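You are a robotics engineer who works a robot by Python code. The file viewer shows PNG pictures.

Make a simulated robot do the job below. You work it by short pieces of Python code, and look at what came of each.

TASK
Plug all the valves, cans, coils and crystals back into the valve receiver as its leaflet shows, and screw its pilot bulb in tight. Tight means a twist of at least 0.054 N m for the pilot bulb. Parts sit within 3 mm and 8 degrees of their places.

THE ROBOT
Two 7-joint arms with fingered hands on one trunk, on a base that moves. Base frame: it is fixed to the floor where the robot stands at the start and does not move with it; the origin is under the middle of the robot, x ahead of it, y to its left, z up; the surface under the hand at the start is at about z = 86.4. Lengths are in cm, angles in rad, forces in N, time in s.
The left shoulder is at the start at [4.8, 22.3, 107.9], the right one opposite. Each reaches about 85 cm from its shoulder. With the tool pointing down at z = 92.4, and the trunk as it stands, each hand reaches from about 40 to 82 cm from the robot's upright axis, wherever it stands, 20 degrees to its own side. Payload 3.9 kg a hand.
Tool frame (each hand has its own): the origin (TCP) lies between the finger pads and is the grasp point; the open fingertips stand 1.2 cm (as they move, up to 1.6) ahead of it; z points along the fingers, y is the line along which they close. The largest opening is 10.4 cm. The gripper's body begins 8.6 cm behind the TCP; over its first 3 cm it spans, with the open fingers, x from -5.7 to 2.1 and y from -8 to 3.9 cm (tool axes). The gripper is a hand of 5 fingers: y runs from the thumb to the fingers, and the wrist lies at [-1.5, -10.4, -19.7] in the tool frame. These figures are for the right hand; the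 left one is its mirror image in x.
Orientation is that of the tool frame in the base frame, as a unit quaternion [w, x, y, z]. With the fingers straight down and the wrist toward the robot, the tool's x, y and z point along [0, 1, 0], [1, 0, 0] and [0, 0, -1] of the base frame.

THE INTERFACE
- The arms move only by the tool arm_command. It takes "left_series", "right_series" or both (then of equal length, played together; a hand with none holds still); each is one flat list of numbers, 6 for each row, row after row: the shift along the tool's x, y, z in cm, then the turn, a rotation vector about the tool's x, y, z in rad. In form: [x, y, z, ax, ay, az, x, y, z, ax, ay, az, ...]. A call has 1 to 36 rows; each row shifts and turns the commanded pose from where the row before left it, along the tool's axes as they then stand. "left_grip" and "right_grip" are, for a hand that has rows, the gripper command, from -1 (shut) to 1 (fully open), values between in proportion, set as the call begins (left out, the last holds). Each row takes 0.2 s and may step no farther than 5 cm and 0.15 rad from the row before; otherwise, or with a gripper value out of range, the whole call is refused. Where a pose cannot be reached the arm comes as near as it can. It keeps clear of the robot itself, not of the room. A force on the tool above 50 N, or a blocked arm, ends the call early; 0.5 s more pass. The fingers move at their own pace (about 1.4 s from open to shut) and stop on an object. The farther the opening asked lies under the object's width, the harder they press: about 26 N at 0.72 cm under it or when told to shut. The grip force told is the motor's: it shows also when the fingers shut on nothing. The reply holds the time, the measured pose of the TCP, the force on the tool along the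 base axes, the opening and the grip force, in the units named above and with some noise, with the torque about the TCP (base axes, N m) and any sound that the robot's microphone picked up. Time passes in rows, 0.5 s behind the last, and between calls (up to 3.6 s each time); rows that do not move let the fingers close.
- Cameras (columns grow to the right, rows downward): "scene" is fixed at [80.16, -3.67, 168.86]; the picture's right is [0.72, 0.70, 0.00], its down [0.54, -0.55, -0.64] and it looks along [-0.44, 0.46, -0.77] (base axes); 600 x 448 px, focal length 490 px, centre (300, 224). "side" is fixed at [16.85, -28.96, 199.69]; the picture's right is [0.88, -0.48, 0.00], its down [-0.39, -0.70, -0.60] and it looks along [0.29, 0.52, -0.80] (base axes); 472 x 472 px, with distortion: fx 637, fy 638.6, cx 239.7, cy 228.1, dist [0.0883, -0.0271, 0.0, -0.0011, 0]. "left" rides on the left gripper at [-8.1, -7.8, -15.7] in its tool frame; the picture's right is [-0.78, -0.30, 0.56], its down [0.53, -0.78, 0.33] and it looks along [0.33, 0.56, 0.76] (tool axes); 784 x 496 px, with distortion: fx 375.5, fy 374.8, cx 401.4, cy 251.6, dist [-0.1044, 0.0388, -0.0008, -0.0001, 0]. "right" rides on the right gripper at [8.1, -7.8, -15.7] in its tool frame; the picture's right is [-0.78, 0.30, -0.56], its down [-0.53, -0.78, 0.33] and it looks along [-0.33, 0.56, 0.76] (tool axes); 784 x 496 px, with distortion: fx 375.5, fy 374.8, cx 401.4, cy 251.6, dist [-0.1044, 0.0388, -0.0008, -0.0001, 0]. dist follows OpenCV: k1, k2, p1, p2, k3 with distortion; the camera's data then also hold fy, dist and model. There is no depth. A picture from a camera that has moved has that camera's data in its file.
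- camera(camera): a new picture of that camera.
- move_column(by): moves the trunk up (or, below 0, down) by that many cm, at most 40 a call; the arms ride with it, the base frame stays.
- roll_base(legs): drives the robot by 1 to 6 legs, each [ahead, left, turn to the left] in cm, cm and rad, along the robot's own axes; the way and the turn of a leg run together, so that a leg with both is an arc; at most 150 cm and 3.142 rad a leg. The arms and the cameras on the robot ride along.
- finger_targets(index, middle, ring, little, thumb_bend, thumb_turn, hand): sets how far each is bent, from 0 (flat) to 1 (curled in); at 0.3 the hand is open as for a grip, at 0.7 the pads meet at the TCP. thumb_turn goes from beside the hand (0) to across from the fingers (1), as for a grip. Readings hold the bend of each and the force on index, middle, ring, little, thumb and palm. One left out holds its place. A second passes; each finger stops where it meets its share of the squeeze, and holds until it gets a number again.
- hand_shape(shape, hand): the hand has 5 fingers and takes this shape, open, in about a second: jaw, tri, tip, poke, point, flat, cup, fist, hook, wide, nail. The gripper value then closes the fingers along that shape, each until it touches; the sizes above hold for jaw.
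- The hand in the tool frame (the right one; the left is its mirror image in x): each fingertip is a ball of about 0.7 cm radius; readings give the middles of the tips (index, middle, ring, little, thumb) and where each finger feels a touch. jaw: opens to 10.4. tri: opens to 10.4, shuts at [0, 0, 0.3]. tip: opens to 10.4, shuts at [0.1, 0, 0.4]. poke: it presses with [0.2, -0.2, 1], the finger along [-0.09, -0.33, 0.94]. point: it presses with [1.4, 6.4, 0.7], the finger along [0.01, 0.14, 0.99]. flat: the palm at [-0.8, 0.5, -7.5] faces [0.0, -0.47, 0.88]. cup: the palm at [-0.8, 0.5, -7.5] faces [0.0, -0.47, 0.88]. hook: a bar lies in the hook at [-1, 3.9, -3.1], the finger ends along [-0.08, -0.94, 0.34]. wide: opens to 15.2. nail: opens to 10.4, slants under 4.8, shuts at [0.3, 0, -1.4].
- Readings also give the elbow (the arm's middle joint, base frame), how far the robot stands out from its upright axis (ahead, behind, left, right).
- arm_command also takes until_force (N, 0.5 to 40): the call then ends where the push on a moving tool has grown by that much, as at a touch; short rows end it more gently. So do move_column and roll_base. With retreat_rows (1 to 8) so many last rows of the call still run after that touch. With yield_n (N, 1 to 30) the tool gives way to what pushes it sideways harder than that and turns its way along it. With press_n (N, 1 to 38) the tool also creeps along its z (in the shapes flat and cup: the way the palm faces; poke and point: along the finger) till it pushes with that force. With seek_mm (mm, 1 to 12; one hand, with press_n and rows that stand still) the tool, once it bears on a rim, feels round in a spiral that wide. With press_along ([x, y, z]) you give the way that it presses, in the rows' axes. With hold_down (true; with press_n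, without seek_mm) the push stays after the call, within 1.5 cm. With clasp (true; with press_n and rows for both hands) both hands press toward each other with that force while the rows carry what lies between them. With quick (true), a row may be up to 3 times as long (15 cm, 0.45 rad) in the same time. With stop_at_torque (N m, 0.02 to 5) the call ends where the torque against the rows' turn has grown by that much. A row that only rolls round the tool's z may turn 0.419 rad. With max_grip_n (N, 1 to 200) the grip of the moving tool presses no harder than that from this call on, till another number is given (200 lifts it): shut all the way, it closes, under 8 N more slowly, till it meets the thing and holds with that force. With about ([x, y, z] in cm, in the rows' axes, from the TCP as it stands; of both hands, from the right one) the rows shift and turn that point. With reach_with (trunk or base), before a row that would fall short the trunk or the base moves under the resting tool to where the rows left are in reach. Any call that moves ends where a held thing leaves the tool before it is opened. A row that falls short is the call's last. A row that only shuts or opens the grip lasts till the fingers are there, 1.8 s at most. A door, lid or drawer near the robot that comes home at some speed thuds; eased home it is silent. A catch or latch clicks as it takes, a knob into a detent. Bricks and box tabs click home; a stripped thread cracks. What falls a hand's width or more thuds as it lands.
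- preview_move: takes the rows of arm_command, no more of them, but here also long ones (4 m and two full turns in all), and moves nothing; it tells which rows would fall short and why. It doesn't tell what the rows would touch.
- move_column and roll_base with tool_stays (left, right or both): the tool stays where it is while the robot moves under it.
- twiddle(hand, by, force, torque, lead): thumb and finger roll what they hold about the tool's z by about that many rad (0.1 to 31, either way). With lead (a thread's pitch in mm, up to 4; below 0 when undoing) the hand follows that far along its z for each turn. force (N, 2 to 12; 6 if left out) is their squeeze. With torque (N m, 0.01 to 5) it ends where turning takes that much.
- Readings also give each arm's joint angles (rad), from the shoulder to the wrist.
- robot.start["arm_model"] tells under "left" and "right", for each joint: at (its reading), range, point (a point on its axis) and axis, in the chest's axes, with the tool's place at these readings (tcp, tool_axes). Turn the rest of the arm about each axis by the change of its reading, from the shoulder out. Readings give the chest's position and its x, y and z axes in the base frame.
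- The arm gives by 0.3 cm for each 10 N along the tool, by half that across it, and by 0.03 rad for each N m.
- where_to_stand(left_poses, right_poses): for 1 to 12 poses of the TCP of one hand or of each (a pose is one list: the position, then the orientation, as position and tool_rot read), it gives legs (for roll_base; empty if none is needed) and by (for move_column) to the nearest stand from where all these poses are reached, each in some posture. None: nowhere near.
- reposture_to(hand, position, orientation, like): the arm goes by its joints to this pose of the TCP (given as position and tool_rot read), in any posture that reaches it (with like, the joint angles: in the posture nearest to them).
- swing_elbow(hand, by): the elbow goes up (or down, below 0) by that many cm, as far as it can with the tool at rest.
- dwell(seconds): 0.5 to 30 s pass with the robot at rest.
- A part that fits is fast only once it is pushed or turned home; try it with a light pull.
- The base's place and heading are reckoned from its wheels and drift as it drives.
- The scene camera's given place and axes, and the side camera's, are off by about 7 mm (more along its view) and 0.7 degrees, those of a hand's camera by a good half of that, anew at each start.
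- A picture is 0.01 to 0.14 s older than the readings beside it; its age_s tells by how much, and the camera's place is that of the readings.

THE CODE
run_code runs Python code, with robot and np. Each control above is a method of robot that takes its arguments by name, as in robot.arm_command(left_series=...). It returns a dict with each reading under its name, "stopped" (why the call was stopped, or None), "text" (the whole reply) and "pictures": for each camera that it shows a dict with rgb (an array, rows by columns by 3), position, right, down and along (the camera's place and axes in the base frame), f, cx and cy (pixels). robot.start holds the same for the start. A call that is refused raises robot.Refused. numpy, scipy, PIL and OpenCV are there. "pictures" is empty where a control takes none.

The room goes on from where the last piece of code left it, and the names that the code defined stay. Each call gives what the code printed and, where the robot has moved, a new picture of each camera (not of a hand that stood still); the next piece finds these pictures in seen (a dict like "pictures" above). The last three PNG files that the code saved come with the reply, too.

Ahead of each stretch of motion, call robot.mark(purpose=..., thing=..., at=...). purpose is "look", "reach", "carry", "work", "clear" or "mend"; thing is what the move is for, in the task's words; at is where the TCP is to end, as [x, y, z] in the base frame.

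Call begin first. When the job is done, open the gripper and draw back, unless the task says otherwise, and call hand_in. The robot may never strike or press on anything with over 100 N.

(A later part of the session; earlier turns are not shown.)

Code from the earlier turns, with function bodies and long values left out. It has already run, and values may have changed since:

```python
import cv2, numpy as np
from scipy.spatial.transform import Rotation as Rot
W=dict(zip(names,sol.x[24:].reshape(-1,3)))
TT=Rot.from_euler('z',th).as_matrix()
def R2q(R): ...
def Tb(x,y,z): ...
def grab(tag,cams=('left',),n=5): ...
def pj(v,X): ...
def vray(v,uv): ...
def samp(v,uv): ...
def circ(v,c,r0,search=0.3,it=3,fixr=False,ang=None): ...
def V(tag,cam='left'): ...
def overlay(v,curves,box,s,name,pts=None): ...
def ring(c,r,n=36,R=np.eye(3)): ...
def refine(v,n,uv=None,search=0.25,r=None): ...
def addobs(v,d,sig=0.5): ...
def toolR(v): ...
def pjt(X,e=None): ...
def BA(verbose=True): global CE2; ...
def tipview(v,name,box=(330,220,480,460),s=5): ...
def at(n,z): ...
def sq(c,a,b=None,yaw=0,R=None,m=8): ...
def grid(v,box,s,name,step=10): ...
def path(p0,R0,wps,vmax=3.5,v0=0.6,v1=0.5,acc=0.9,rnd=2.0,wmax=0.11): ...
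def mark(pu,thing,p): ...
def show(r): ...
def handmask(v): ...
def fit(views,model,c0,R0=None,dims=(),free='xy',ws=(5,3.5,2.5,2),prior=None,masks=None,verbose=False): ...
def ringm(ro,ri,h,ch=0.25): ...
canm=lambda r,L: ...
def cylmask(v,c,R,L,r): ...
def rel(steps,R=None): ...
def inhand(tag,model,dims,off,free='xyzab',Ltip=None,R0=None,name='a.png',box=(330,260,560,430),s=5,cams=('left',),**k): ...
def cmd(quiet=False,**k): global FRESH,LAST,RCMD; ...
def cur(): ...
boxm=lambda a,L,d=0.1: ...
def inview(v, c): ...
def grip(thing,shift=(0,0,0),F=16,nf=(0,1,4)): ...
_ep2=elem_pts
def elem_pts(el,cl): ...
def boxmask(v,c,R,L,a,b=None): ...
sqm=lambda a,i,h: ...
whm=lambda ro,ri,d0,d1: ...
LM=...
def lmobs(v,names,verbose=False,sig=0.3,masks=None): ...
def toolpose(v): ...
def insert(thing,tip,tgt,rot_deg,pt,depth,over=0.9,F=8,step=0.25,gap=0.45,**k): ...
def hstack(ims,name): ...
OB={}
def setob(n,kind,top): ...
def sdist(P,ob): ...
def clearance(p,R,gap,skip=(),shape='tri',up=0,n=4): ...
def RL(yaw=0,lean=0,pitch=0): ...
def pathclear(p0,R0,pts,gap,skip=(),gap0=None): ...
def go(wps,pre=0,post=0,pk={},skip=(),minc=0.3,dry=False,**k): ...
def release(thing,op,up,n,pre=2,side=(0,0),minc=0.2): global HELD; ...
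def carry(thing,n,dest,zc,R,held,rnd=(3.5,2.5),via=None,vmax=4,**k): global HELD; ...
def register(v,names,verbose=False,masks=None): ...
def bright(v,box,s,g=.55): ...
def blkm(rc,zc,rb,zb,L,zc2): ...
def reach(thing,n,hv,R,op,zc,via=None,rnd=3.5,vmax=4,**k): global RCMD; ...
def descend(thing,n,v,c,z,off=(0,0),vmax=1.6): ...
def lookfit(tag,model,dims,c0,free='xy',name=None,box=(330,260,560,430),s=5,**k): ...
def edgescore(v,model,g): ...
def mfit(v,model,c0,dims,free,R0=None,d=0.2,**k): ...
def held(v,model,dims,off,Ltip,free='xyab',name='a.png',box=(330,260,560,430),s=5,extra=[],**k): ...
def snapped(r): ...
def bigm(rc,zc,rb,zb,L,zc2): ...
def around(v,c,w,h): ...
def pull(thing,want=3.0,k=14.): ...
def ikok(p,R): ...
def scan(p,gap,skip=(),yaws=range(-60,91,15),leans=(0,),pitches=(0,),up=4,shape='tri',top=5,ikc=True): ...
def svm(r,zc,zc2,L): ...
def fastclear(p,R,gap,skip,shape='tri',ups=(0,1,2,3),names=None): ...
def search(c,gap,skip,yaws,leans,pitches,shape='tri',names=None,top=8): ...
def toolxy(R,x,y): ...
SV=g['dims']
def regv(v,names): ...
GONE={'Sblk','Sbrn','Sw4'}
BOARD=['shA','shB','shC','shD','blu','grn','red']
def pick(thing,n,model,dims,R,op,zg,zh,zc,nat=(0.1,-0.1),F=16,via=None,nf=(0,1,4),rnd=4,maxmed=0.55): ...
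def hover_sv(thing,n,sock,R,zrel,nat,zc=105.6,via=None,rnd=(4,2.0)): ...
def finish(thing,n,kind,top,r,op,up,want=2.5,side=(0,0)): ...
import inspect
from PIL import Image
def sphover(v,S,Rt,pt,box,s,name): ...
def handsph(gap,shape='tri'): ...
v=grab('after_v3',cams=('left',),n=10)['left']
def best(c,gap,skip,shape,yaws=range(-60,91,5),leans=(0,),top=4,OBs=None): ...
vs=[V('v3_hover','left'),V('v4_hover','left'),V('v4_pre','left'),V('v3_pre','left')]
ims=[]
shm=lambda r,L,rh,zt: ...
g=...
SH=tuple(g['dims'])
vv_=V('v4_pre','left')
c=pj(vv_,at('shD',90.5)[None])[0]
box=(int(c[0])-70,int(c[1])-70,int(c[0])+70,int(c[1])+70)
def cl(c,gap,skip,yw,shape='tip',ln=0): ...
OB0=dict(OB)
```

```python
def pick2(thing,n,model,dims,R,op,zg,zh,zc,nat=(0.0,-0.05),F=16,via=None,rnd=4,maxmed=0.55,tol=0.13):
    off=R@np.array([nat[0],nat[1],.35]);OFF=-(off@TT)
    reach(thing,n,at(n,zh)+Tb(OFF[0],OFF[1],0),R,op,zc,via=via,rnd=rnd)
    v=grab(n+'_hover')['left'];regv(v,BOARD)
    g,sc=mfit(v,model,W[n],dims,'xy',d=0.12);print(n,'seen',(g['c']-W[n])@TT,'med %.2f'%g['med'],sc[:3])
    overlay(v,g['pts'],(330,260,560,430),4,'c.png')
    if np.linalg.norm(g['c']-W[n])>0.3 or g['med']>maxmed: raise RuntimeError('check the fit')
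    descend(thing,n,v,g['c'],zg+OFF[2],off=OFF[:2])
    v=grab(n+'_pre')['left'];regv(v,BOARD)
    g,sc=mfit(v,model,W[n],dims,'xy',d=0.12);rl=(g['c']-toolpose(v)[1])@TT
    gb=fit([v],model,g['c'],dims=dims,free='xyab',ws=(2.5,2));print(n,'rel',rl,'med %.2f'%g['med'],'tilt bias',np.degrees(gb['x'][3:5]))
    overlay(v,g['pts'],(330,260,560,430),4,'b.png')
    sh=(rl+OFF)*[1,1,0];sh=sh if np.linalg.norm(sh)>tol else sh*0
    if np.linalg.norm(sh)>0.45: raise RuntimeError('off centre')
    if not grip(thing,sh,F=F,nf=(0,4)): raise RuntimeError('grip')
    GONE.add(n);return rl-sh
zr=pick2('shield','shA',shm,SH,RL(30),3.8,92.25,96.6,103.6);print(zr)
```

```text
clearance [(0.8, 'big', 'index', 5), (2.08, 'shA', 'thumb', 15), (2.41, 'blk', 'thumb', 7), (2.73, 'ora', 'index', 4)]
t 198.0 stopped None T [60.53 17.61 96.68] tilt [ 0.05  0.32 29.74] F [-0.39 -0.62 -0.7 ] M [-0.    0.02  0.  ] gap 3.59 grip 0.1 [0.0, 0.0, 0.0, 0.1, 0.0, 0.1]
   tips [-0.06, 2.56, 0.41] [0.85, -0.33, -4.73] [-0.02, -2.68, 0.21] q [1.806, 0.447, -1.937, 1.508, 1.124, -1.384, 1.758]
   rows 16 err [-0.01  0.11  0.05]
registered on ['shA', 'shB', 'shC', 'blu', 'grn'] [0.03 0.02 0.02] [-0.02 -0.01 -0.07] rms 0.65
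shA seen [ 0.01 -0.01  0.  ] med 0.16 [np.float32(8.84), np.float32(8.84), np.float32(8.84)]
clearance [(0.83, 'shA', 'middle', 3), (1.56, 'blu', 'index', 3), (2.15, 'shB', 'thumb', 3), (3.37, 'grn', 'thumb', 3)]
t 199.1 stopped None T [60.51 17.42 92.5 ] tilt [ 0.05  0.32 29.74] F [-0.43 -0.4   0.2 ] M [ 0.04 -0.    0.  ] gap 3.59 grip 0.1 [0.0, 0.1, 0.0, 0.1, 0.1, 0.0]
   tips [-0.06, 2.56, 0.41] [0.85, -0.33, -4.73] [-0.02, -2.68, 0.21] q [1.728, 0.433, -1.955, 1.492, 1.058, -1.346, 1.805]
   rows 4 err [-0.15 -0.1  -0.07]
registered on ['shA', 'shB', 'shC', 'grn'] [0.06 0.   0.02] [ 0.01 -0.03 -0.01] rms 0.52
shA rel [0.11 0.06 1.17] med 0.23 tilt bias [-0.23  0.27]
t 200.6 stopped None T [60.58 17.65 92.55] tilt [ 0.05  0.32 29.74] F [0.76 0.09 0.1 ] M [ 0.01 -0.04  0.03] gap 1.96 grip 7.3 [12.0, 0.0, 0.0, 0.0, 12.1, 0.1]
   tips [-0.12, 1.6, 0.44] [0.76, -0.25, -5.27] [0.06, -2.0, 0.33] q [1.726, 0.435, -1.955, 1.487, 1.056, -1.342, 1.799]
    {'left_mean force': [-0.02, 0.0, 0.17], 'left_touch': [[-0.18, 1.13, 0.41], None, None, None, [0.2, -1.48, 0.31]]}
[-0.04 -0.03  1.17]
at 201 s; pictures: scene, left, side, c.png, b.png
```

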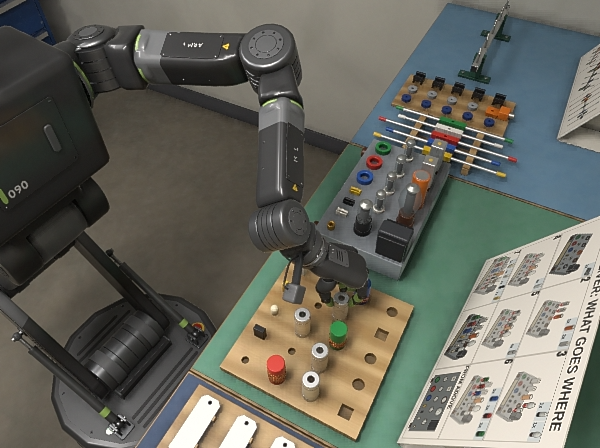

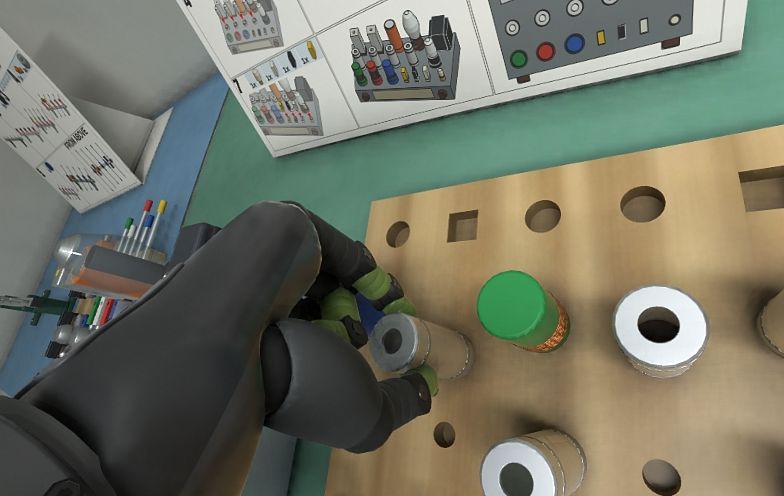

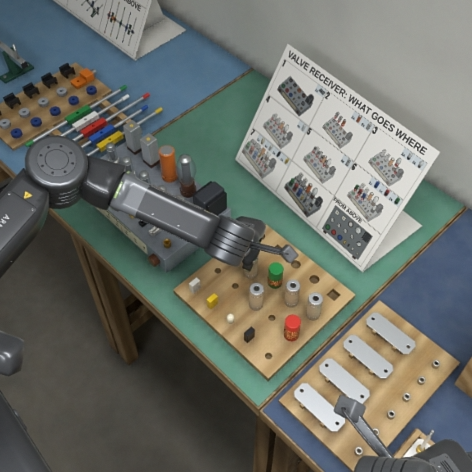

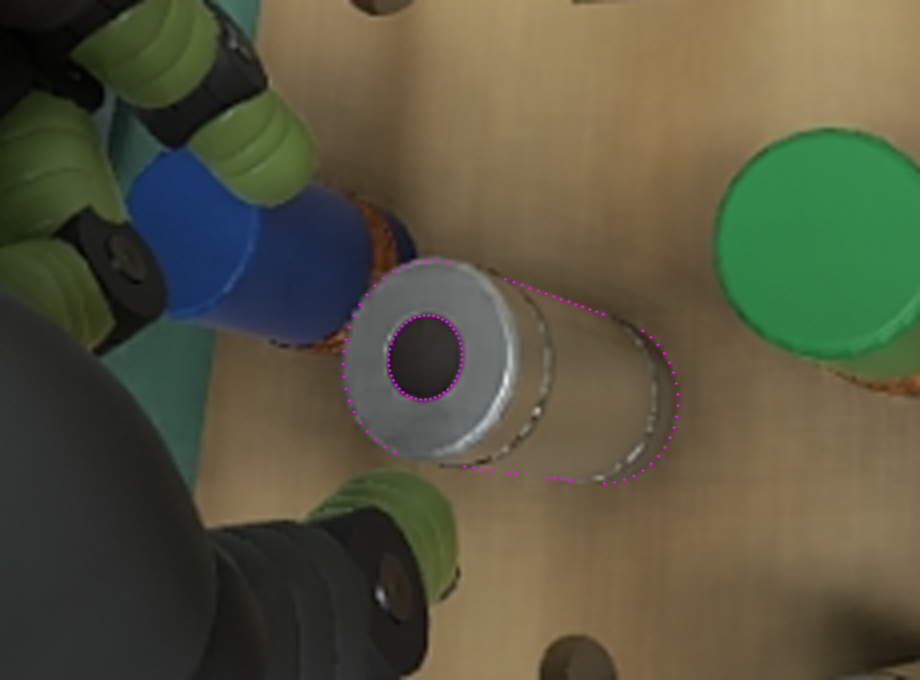

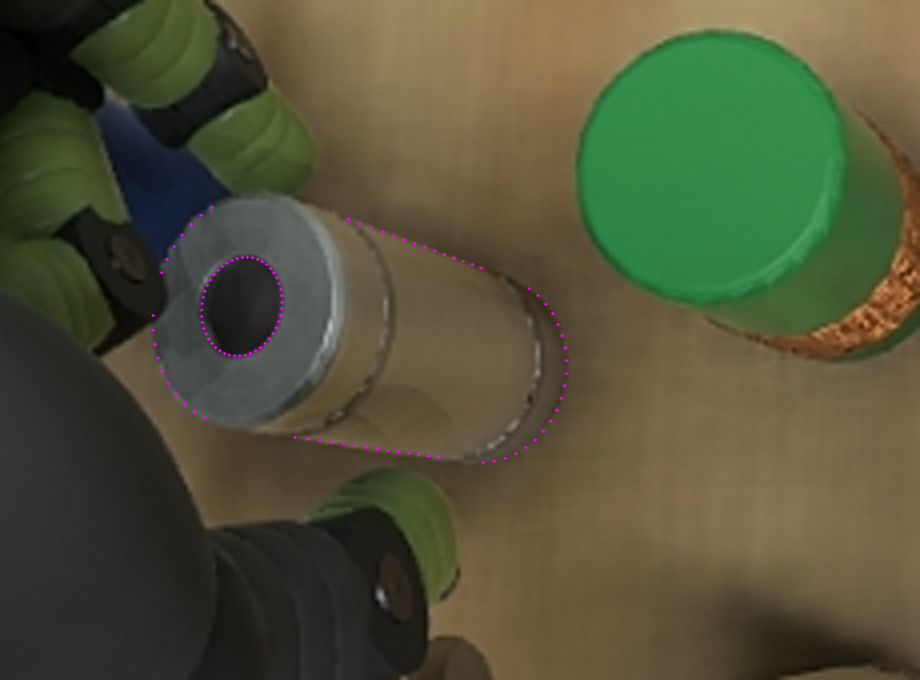

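```python
def hover_sh(n,sock,vn,R,zrel,nat=(0,-0.15),zc=106.3,lms=('Tora','Tif1','Tif2'),rnd=(4,2.0)):
    o=(R@np.array([nat[0],nat[1],0]))@TT
    carry('shield',n,at(sock,97.8+6.2-zrel)-Tb(o[0],o[1],0),zc,R,(1.4,-6.2+zrel,zrel),rnd=rnd)
    return look_sh(n,sock,zrel,o,lms)
def look_sh(n,sock,zrel,o,lms):
    v=grab(n+'_ins',n=12)['left'];regv(v,lms)
    f=held(v,shm,SH,(o[0],o[1],zrel),6.2,name=None)
    mk=cylmask(v,f['c'],f['R'],6.2,1.4)
    vm=lambda:[('c',-1.3,1.02,'near'),('s',-1.5,-4.5,1.04,1.04),('c',-4.94,1.205,'near'),('c',-5.58,1.205,'near')]
    fs=fit([v],vm,at(sock,97.12),free='xy',masks=[mk],ws=(2.5,2));print('valve',fs['c']@TT,W[sock]@TT,fs['med'],fs['n'])
    hstack([overlay(v,f['pts']+fs['pts'],(360,290,520,410),5.5,None),bright(v,(360,290,520,410),5.5,.8)],'a.png')
    return f,fs
f,fs=hover_sh('shA','Sw1','v3',RL(50),1.15)
```

```text
clearance [(1.07, 'v3', 'held', 19), (1.51, 'blk', 'held', 10), (1.78, 'blu', 'index', 0), (1.8, 'big', 'held', 11)]
t 205.7 stopped None T [ 58.1   59.03 102.69] tilt [ 0.14 -0.19 49.77] F [ 0.23  0.45 -0.1 ] M [-0.01 -0.03  0.  ] gap 2.21 grip 7.0 [7.0, 0.0, 0.0, 0.0, 6.8, 0.0]
   tips [-0.04, 1.6, 0.35] [0.86, -0.23, -5.92] [0.14, -2.12, 0.26] q [1.995, 1.185, -1.993, 1.379, 1.121, -1.281, 1.218]
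    {'left_touch': [[-0.09, 1.21, 0.41], None, None, None, [0.07, -1.53, 0.3]]}
   rows 20 err [ 0.04 -0.2  -0.18]
registered on ['Tora', 'Tif1', 'Tif2'] [ 0.02 -0.03  0.  ] [-0.03 -0.01  0.04] rms 0.84
held: top [ 57.83  59.   103.8 ] rel [-0.1  -0.07  1.15] tilt [-0.31 -0.08  0.  ] tip [57.83 58.97 97.6 ] med 0.19 n 106 [np.float32(9.23), np.float32(9.23), np.float32(9.23), np.float32(9.23), np.float32(9.22)]
valve [57.9  59.11 97.12] [57.88 59.1  92.28] 0.18114208077429583 66
at 206 s; pictures: scene, left, side, a.png
```

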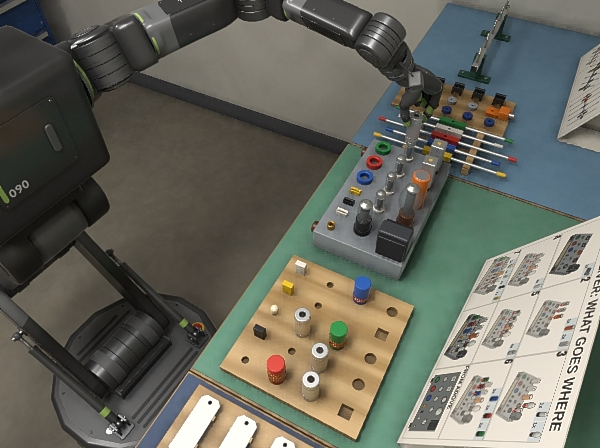

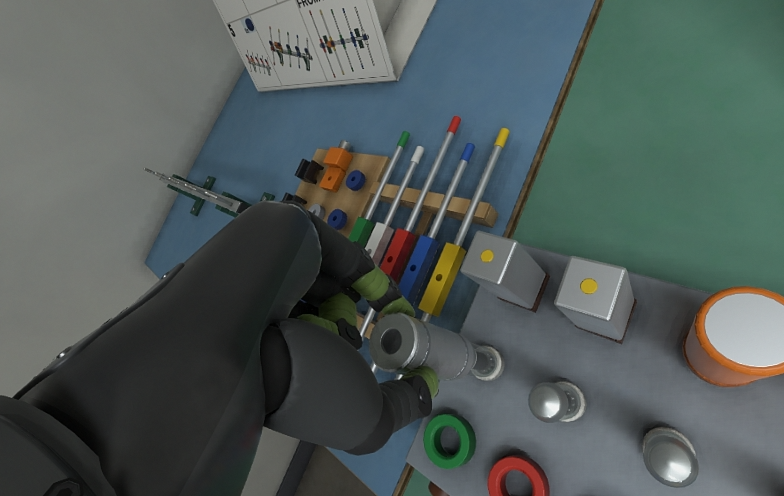

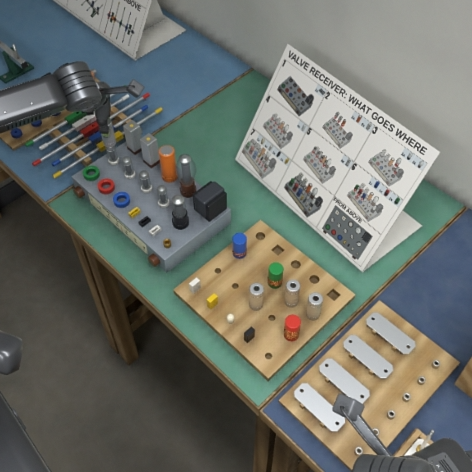

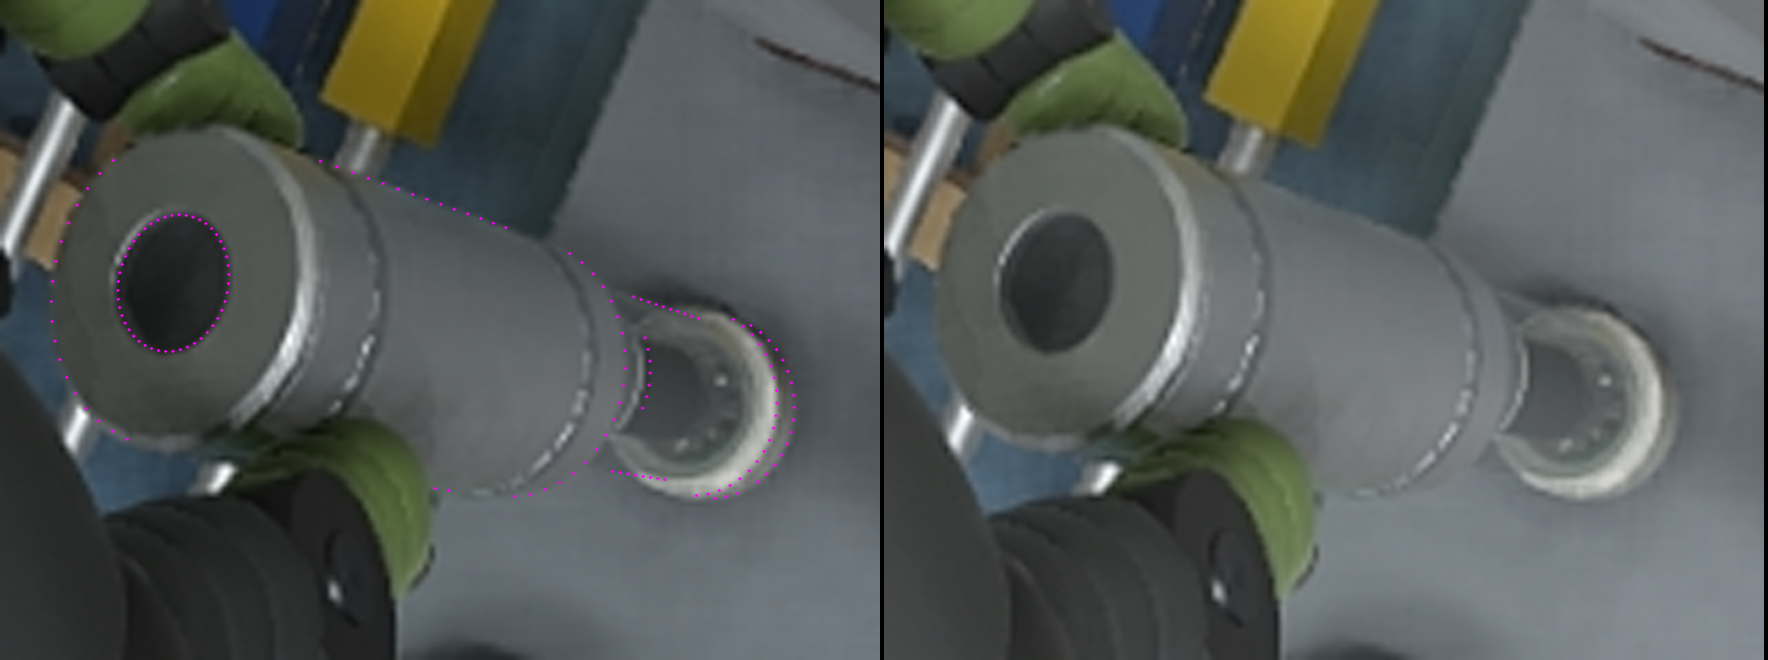

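```python
def slide(f,tgt,F,over=1.0,rot=(0,0,0),fast=0.5):
    w=np.radians(rot);Rw=Rot.from_rotvec(TT@w).as_matrix();pt=f['pt'];tip2=pt+Rw@(f['tip']-pt)
    d=(tgt-tip2)@TT;H=-d[2];steps=[(d[0]*a,d[1]*a,-0.3,*(w*a)) for a in (.6,.4)]
    n=int(np.ceil((H-0.6-1.1)/fast));steps+=[(0,0,-(H-0.6-1.1)/n)]*n+[(0,0,-.25)]*int(np.ceil((1.1+over)/.25))
    print('shift',d,'seat TCP z about %.2f'%(pt[2]+d[2]),len(steps))
    mark('carry','shield',pt+Tb(*d))
    return cmd(left_series=rel(steps),until_force=F)
tg=(fs['c']+W['Sw1'])/2;tg[2]=91.52
r=slide(f,tg,4,over=0.6)
v=grab('shA_low',n=8)['left'];regv(v,('Tora','Tif1','Tif2'))
f2=held(v,shm,SH,(-0.1,-0.07,1.15),6.2,name=None,free='xyab')
hstack([overlay(v,f2['pts']+[ring(at('Sw1',91.52),1.39)],(360,290,520,410),5.5,None),bright(v,(360,290,520,410),5.5,.8)],'a.png')
```

```text
shift [ 0.06  0.14 -6.08] seat TCP z about 96.57 18
t 210.1 stopped stopped in row 18 (left hand): the force on the tool changed by as much as was asked; the commanded pose now lies on the row's line, as far along as the tool got T [58.15 59.2  96.33] tilt [ 0.14 -0.19 49.89] F [-1.67  0.69  2.1 ] M [-0.03  0.01  0.03] gap 2.03 grip 12.8 [11.1, 0.1, 0.0, 0.0, 11.9, 0.1]
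   tips [-0.04, 1.6, 0.35] [0.86, -0.23, -5.92] [-0.02, -1.96, 0.24] q [1.89, 1.18, -2.053, 1.372, 1.087, -1.148, 1.309]
    ['heard: snap', "stopped in row 18 (left hand): the force on the tool changed by as much as was asked; the commanded pose now lies on the row's line, as far along as the tool got"]
    {'left_touch': [[-0.08, 1.2, 0.38], None, None, None, [0.17, -1.51, 0.3]], 'heard': 'snap', 'stopped in row 18 (left hand)': "the force on the tool changed by as much as was asked; the commanded pose now lies on the row's line, as far along as the tool got"}
registered on ['Tif1', 'Tif2'] [-0.01 -0.01  0.  ] [-0.03  0.02  0.02] rms 0.04
held: top [57.85 59.12 97.63] rel [-0.1  -0.1   1.15] tilt [4.15 0.31 0.  ] tip [57.82 59.57 91.45] med 0.38 n 103 [np.float32(9.08), np.float32(8.46), np.float32(8.45), np.float32(8.36), np.float32(8.3)]
at 210 s; pictures: scene, left, side, a.png
```

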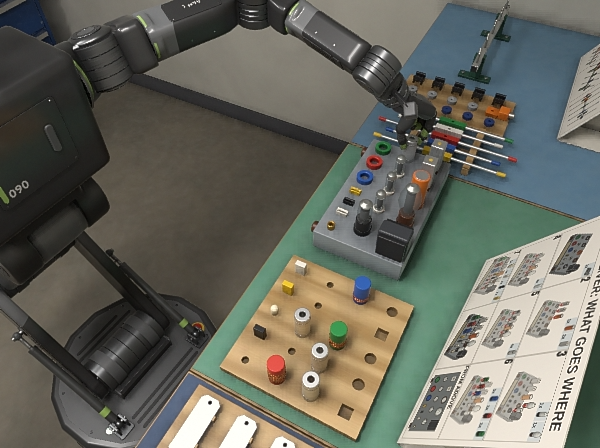

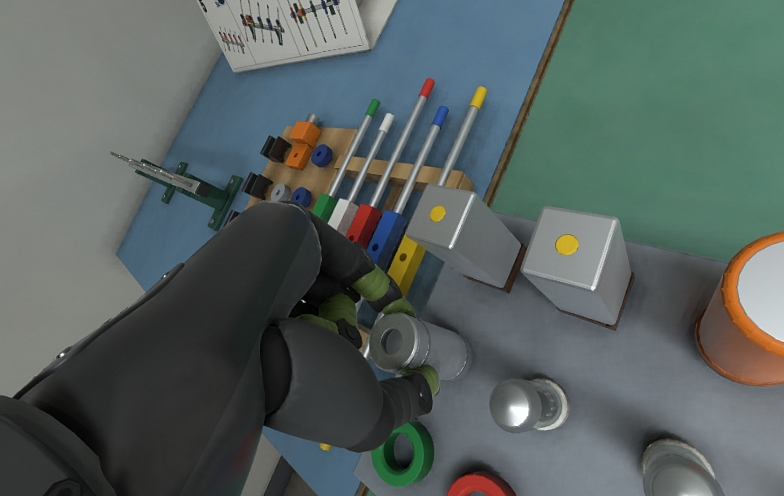

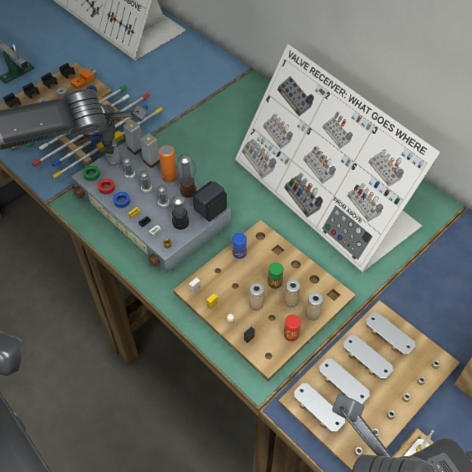

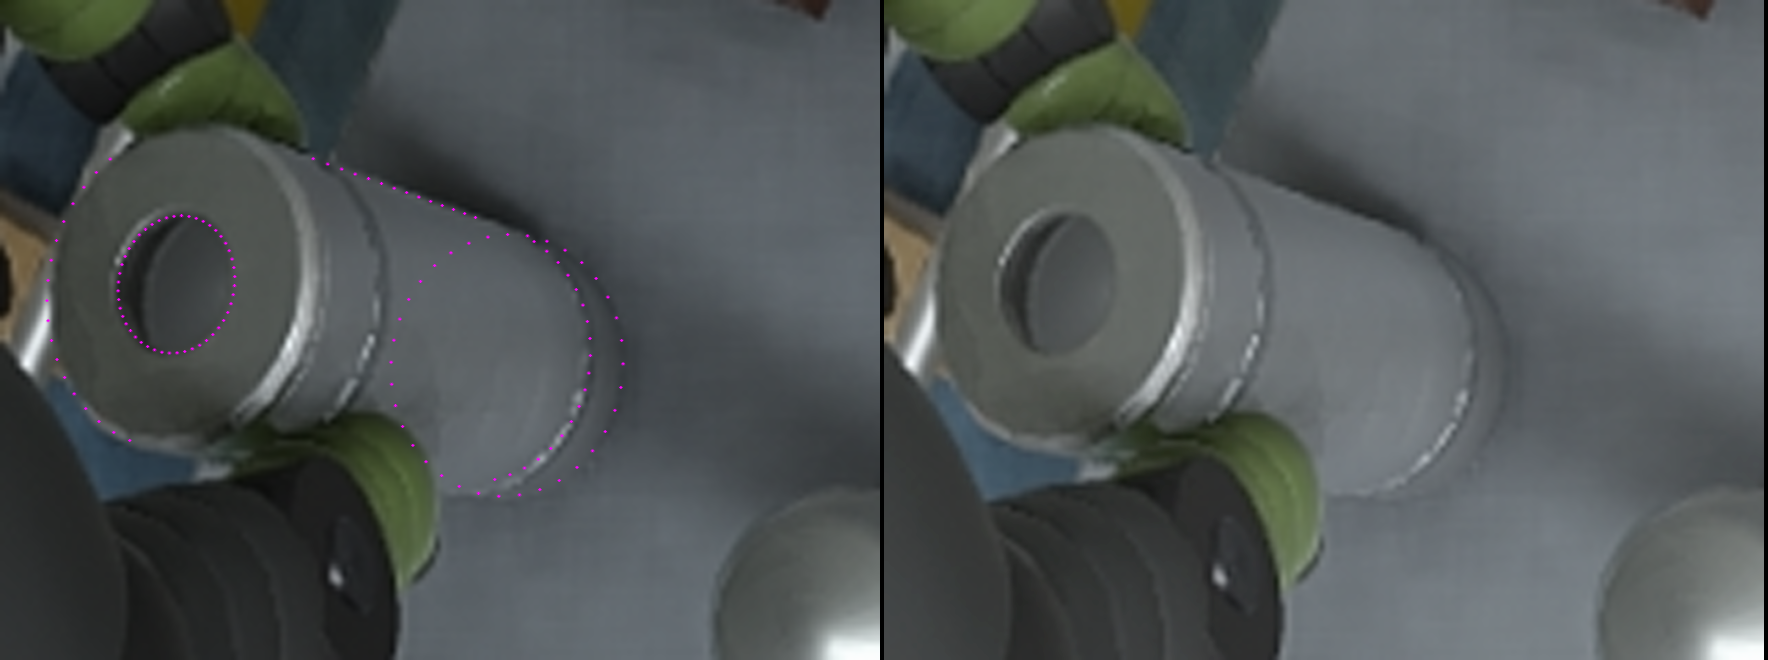

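```python
OB.pop('v3')
ok=finish('shield','shA','sh',at('Sw1',97.72),r,3.8,7.2,want=2.2);print(ok)
if ok:
    zr=pick2('shield','shB',shm,SH,RL(50),3.8,92.25,96.6,103.8);print(zr)
```

```text
t 211.6 stopped None T [58.16 59.24 96.38] tilt [ 0.14 -0.19 49.77] F [-1.35  0.39 -0.9 ] M [ 0.02 -0.01 -0.03] gap 1.99 grip 15.9 [9.2, 0.0, 0.0, 0.1, 9.9, 0.1]
   tips [-0.04, 1.6, 0.35] [0.86, -0.23, -5.92] [0.01, -2.1, 0.37] q [1.892, 1.18, -2.051, 1.374, 1.086, -1.15, 1.309]
    {'left_mean force': [-1.45, -0.49, -1.64], 'left_touch': [[-0.14, 1.22, 0.4], None, None, None, [0.05, -1.47, 0.25]]}
   pull: asked 0.31 cm, rose 0.05 cm, Fz -1.6
clearance [(0.94, 'shA', 'middle', 0), (1.64, 'if1', 'index', 0), (2.15, 'v4', 'thumb', 0), (4.09, 'chassis', 'thumb', 0)]
t 214.3 stopped None T [ 58.13  59.29 103.79] tilt [ 0.14 -0.19 49.77] F [0.65 0.44 0.1 ] M [-0.02 -0.   -0.01] gap 3.68 grip 0.1 [0.0, 0.1, 0.0, 0.1, 0.0, 0.0]
   tips [-0.02, 2.65, 0.44] [0.88, -0.39, -4.82] [-0.04, -2.7, 0.3] q [2.0, 1.185, -1.965, 1.367, 1.124, -1.306, 1.192]
   rows 7 err [ 0.03 -0.02  0.15]
True
clearance [(2.08, 'shB', 'thumb', 16), (2.95, 'blk', 'thumb', 6), (3.35, 'big', 'index', 6), (4.05, 'ora', 'index', 4)]
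t 218.8 stopped None T [56.09 11.28 96.84] tilt [-0.14  0.19 50.  ] F [ 0.73 -0.73 -0.1 ] M [ 0.   -0.03 -0.04] gap 3.68 grip 0.0 [0.1, 0.0, 0.0, 0.1, 0.0, 0.1]
   tips [-0.02, 2.65, 0.44] [0.88, -0.39, -4.82] [-0.04, -2.7, 0.3] q [1.791, 0.227, -1.894, 1.44, 1.253, -1.672, 2.157]
   rows 17 err [ 0.19 -0.16  0.24]
registered on ['shB', 'shC', 'shD', 'blu', 'grn', 'red'] [ 0.03 -0.03 -0.  ] [-0.07 -0.03 -0.05] rms 0.40
shB seen [0.   0.01 0.  ] med 0.14 [np.float32(9.34), np.float32(9.34), np.float32(9.34)]
clearance [(0.77, 'shB', 'middle', 3), (2.22, 'grn', 'index', 3), (3.64, 'xb', 'thumb', 3), (4.06, 'board', 'thumb', 3)]
t 220.2 stopped None T [55.92 11.61 92.59] tilt [-0.24  0.12 50.13] F [-0.15 -0.16  0.  ] M [-0.01 -0.01  0.01] gap 3.68 grip 0.0 [0.0, 0.0, 0.0, 0.0, 0.0, 0.1]
   tips [-0.02, 2.65, 0.44] [0.88, -0.39, -4.82] [-0.04, -2.7, 0.3] q [1.737, 0.22, -1.944, 1.44, 1.216, -1.614, 2.204]
   rows 4 err [-0.04  0.14  0.08]
registered on ['shB', 'shC', 'shD', 'blu', 'grn'] [ 0.06 -0.06 -0.01] [-0.05  0.02 -0.01] rms 0.55
shB rel [ 0.04 -0.14  1.07] med 0.23 tilt bias [-0.05 -0.19]
t 221.7 stopped None T [55.92 11.63 92.58] tilt [-0.07  0.09 50.11] F [ 0.23  0.45 -0.9 ] M [-0.03 -0.    0.02] gap 2.22 grip 16.1 [14.0, 0.1, 0.0, 0.2, 14.1, 0.0]
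   tips [-0.13, 1.59, 0.38] [0.91, -0.31, -5.37] [0.14, -2.01, 0.17] q [1.737, 0.22, -1.944, 1.44, 1.216, -1.616, 2.204]
    {'left_mean force': [-0.09, 0.26, 0.07], 'left_touch': [[-0.22, 1.22, 0.41], None, None, None, [0.18, -1.52, 0.16]]}
[ 0.04 -0.14  1.07]
at 222 s; pictures: scene, left, side, c.png, b.png
```

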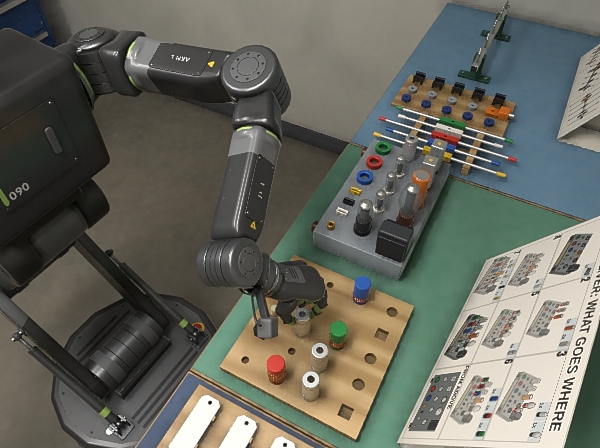

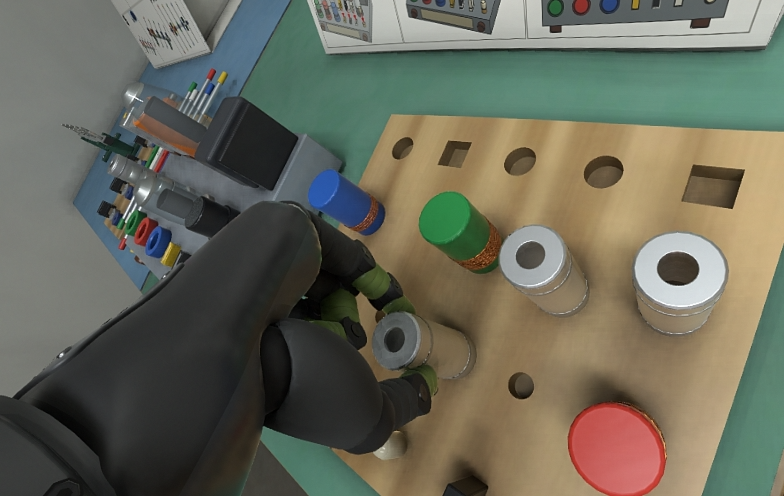

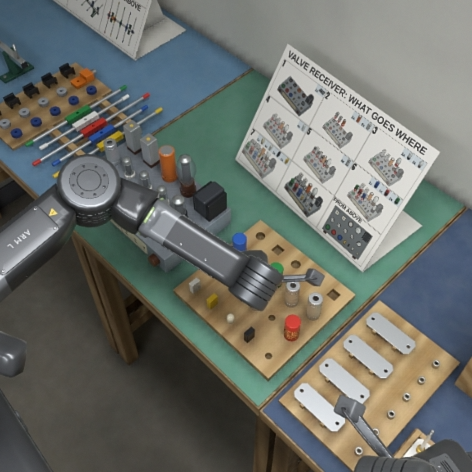

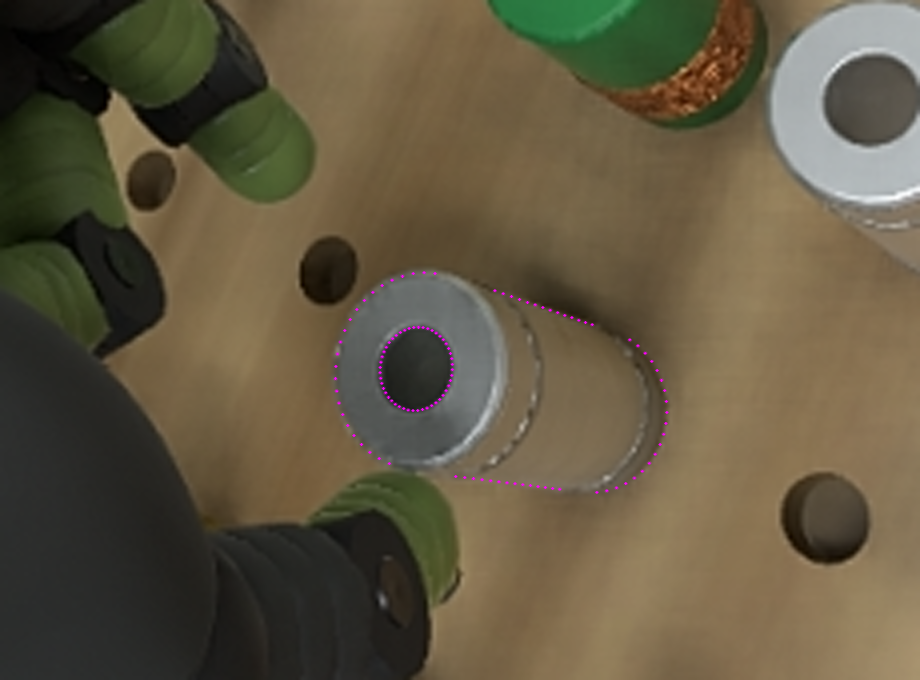

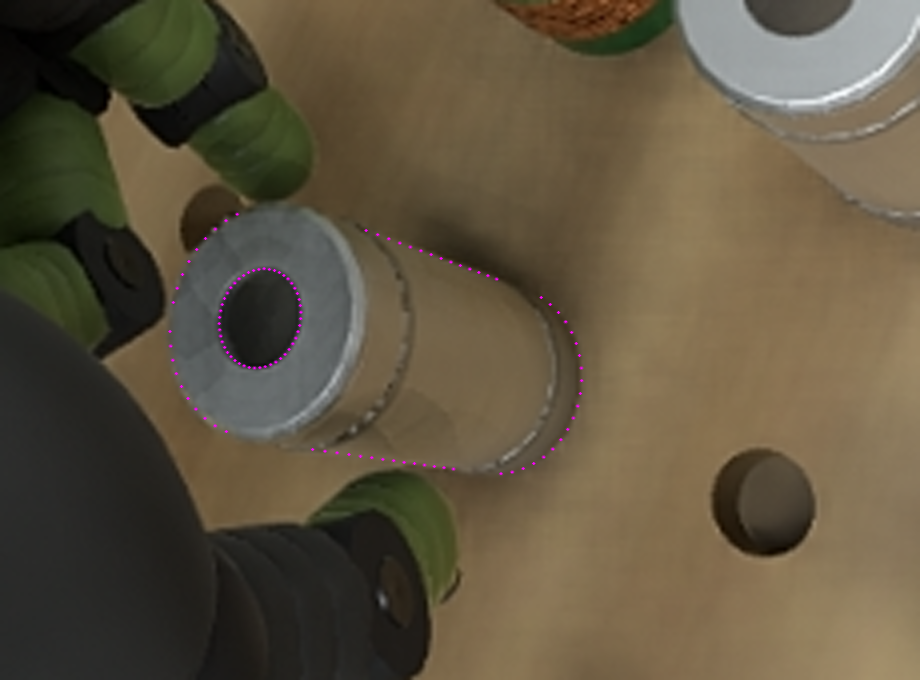

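```python
shb=lambda r,L,rh,zt,z1,z2:shm(r,L,rh,zt)+[('c',-z1,r+.03,'near'),('c',-z2,r+.03,'near')]
g=fit([V('shB_pre','left'),V('shB_hover','left')],shb,W['shB'],dims=SH+(1.1,5.45),free='45',ws=(3,2));print(g['dims'],g['med'])
SHB=tuple(g['dims'])
def look_sh(n,sock,zrel,o,lms):
    v=grab(n+'_ins',n=12)['left'];regv(v,lms)
    f=held(v,shb,SHB,(o[0],o[1],zrel),6.2,name=None)
    mk=cylmask(v,f['c'],f['R'],6.2,1.4)
    vm=lambda:[('c',-1.3,1.02,'near'),('s',-1.5,-4.5,1.04,1.04),('c',-4.94,1.205,'near'),('c',-5.58,1.205,'near')]
    fs=fit([v],vm,at(sock,97.12),free='xy',masks=[mk],ws=(2.5,2));print('valve',fs['c']@TT,W[sock]@TT,fs['med'],fs['n'])
    hstack([overlay(v,f['pts']+fs['pts'],(360,290,520,410),5.5,None),bright(v,(360,290,520,410),5.5,.8)],'a.png')
    return f,fs
f,fs=hover_sh('shB','Sw2','v4',RL(50),1.08)
```

```text
[1.39 6.2  0.58 0.06 0.97 5.21] 0.24999999999447114
clearance [(1.11, 'v4', 'held', 19), (1.28, 'blk', 'held', 12), (2.61, 'grn', 'index', 0), (2.9, 'shA', 'held', 19)]
t 226.9 stopped None T [ 57.78  53.4  102.52] tilt [-0.07  0.09 50.11] F [ 0.71 -0.41  0.4 ] M [-0.06  0.02  0.  ] gap 2.22 grip 16.2 [13.7, 0.1, 0.0, 0.0, 13.6, 0.0]
   tips [-0.13, 1.59, 0.38] [0.89, -0.22, -5.92] [-0.1, -1.98, 0.35] q [1.988, 1.141, -1.977, 1.501, 1.105, -1.365, 1.365]
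    {'left_touch': [[-0.23, 1.27, 0.42], None, None, None, [0.03, -1.51, 0.3]]}
   rows 20 err [-0.14 -0.05 -0.35]
registered on ['Tora', 'Tif1', 'Tif2'] [-0.05 -0.03  0.  ] [-0.06  0.12 -0.  ] rms 0.17
held: top [ 57.8   53.19 103.7 ] rel [ 0.07 -0.19  1.08] tilt [-1.34 -0.8   0.  ] tip [57.88 53.04 97.5 ] med 0.25 n 131 [np.float32(8.84), np.float32(8.82), np.float32(8.8), np.float32(8.03), np.float32(7.52)]
valve [57.88 53.29 97.12] [57.88 53.31 92.24] 0.21554878035739078 56
at 227 s; pictures: scene, left, side, a.png
```

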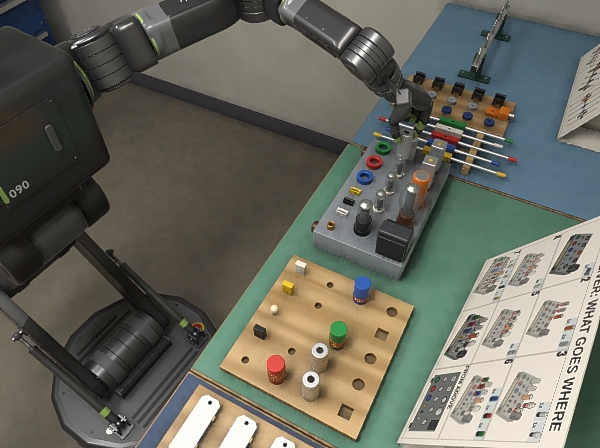

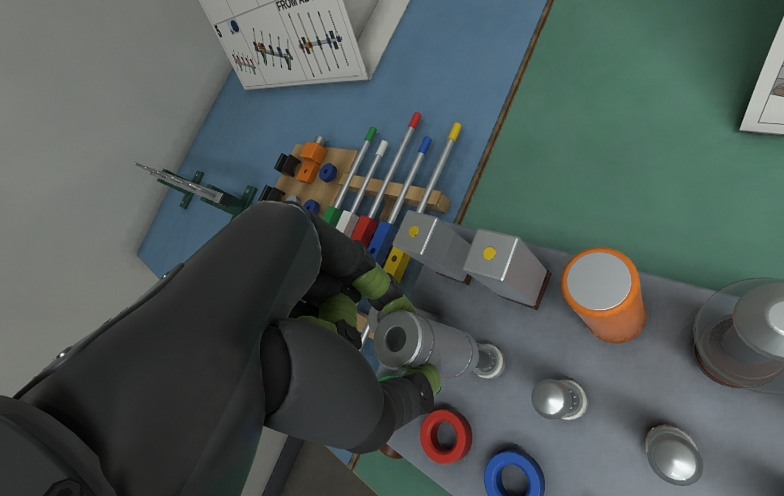

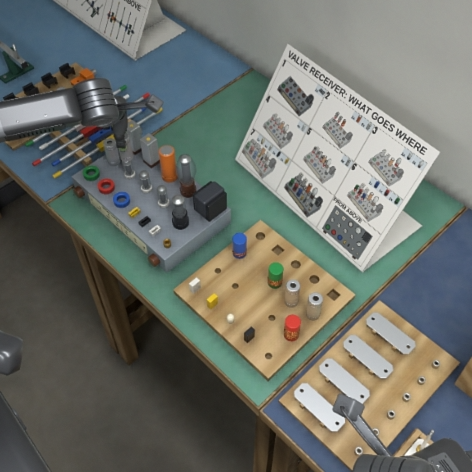

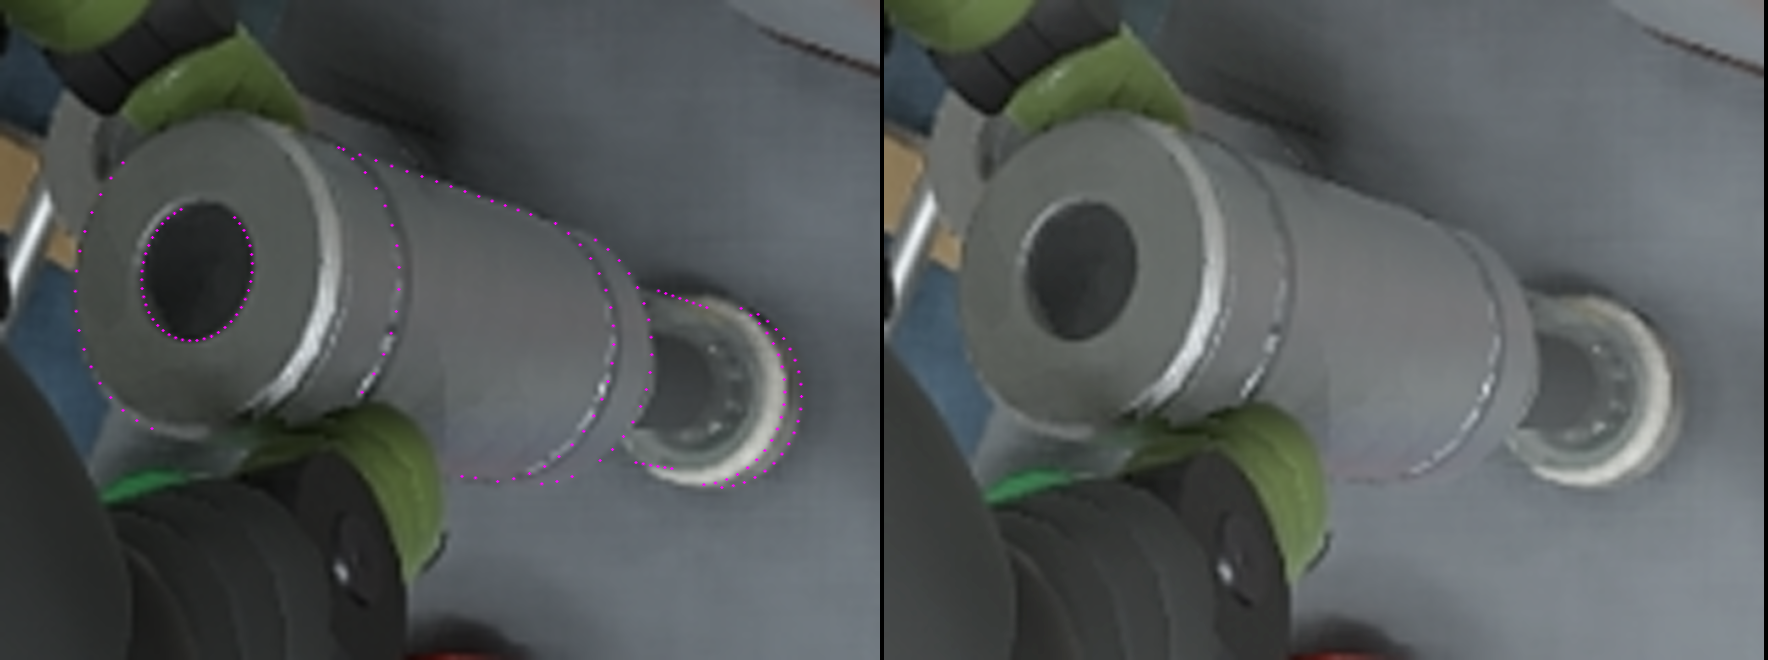

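```python
def seat_sh(n,sock,vn,f,fs,F=6):
    tg=(fs['c']+W[sock])/2;tg[2]=91.52
    rot=-f['tilt']*[1,1,0] if np.linalg.norm(f['tilt'])>0.8 else (0,0,0)
    r=slide(f,tg,F,over=0.8,rot=rot)
    v=grab(n+'_low',n=8)['left'];regv(v,('Tora','Tif1','Tif2'))
    g=fit([v],shb,at(sock,97.72),dims=SHB,free='z',ws=(2.5,2));print('seated top',g['c']@TT,g['med'])
    hstack([overlay(v,g['pts']+[ring(at(sock,91.52),1.39)],(360,290,520,410),5.5,None),bright(v,(360,290,520,410),5.5,.8)],'a.png')
    if abs(g['c'][2]-97.72)>0.25: return False
    OB.pop(vn,None)
    return finish('shield',n,'sh',at(sock,97.72),r,3.8,7.2,want=2.6)
ok=seat_sh('shB','Sw2','v4',f,fs);print(ok)
if ok:
    zr=pick2('shield','shC',shm,SH,RL(42),3.8,92.25,96.6,104.0);print(zr)
```

```text
shift [ 0.07  0.14 -5.98] seat TCP z about 96.65 19
t 231.2 stopped stopped in row 19 (left hand): the force on the tool changed by as much as was asked; the commanded pose now lies on the row's line, as far along as the tool got T [57.94 53.66 96.39] tilt [ 1.49  0.38 50.  ] F [ 0.25 -0.59  1.2 ] M [-0.01 -0.01  0.03] gap 2.17 grip 16.0 [14.1, 0.0, 0.0, 0.1, 14.8, 0.0]
   tips [-0.13, 1.59, 0.38] [0.89, -0.22, -5.92] [-0.1, -1.98, 0.35] q [1.866, 1.124, -2.016, 1.491, 1.038, -1.265, 1.452]
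    ['heard: snap', "stopped in row 19 (left hand): the force on the tool changed by as much as was asked; the commanded pose now lies on the row's line, as far along as the tool got"]
    {'left_touch': [[-0.13, 1.2, 0.42], None, None, None, [0.0, -1.51, 0.27]], 'heard': 'snap', 'stopped in row 19 (left hand)': "the force on the tool changed by as much as was asked; the commanded pose now lies on the row's line, as far along as the tool got"}
registered on ['Tora', 'Tif1', 'Tif2'] [-0.02 -0.01 -0.01] [ 0.    0.04 -0.03] rms 0.24
seated top [57.88 53.31 97.65] 0.3562707600508509
t 232.3 stopped None T [57.96 53.66 96.42] tilt [ 1.59  0.45 50.  ] F [-1.3 -1.6 -1.2] M [-0.02 -0.02  0.01] gap 2.16 grip 16.0 [13.1, 0.0, 0.0, 0.1, 14.8, 0.0]
   tips [-0.13, 1.59, 0.38] [0.89, -0.22, -5.92] [-0.1, -1.98, 0.35] q [1.866, 1.122, -2.016, 1.491, 1.038, -1.267, 1.45]
    {'left_mean force': [-1.13, -1.32, -1.11], 'left_touch': [[-0.15, 1.19, 0.38], None, None, None, [-0.04, -1.55, 0.35]]}
   pull: asked 0.27 cm, rose 0.03 cm, Fz -1.1
PULL?
False
at 232 s; pictures: scene, left, side, a.png
```

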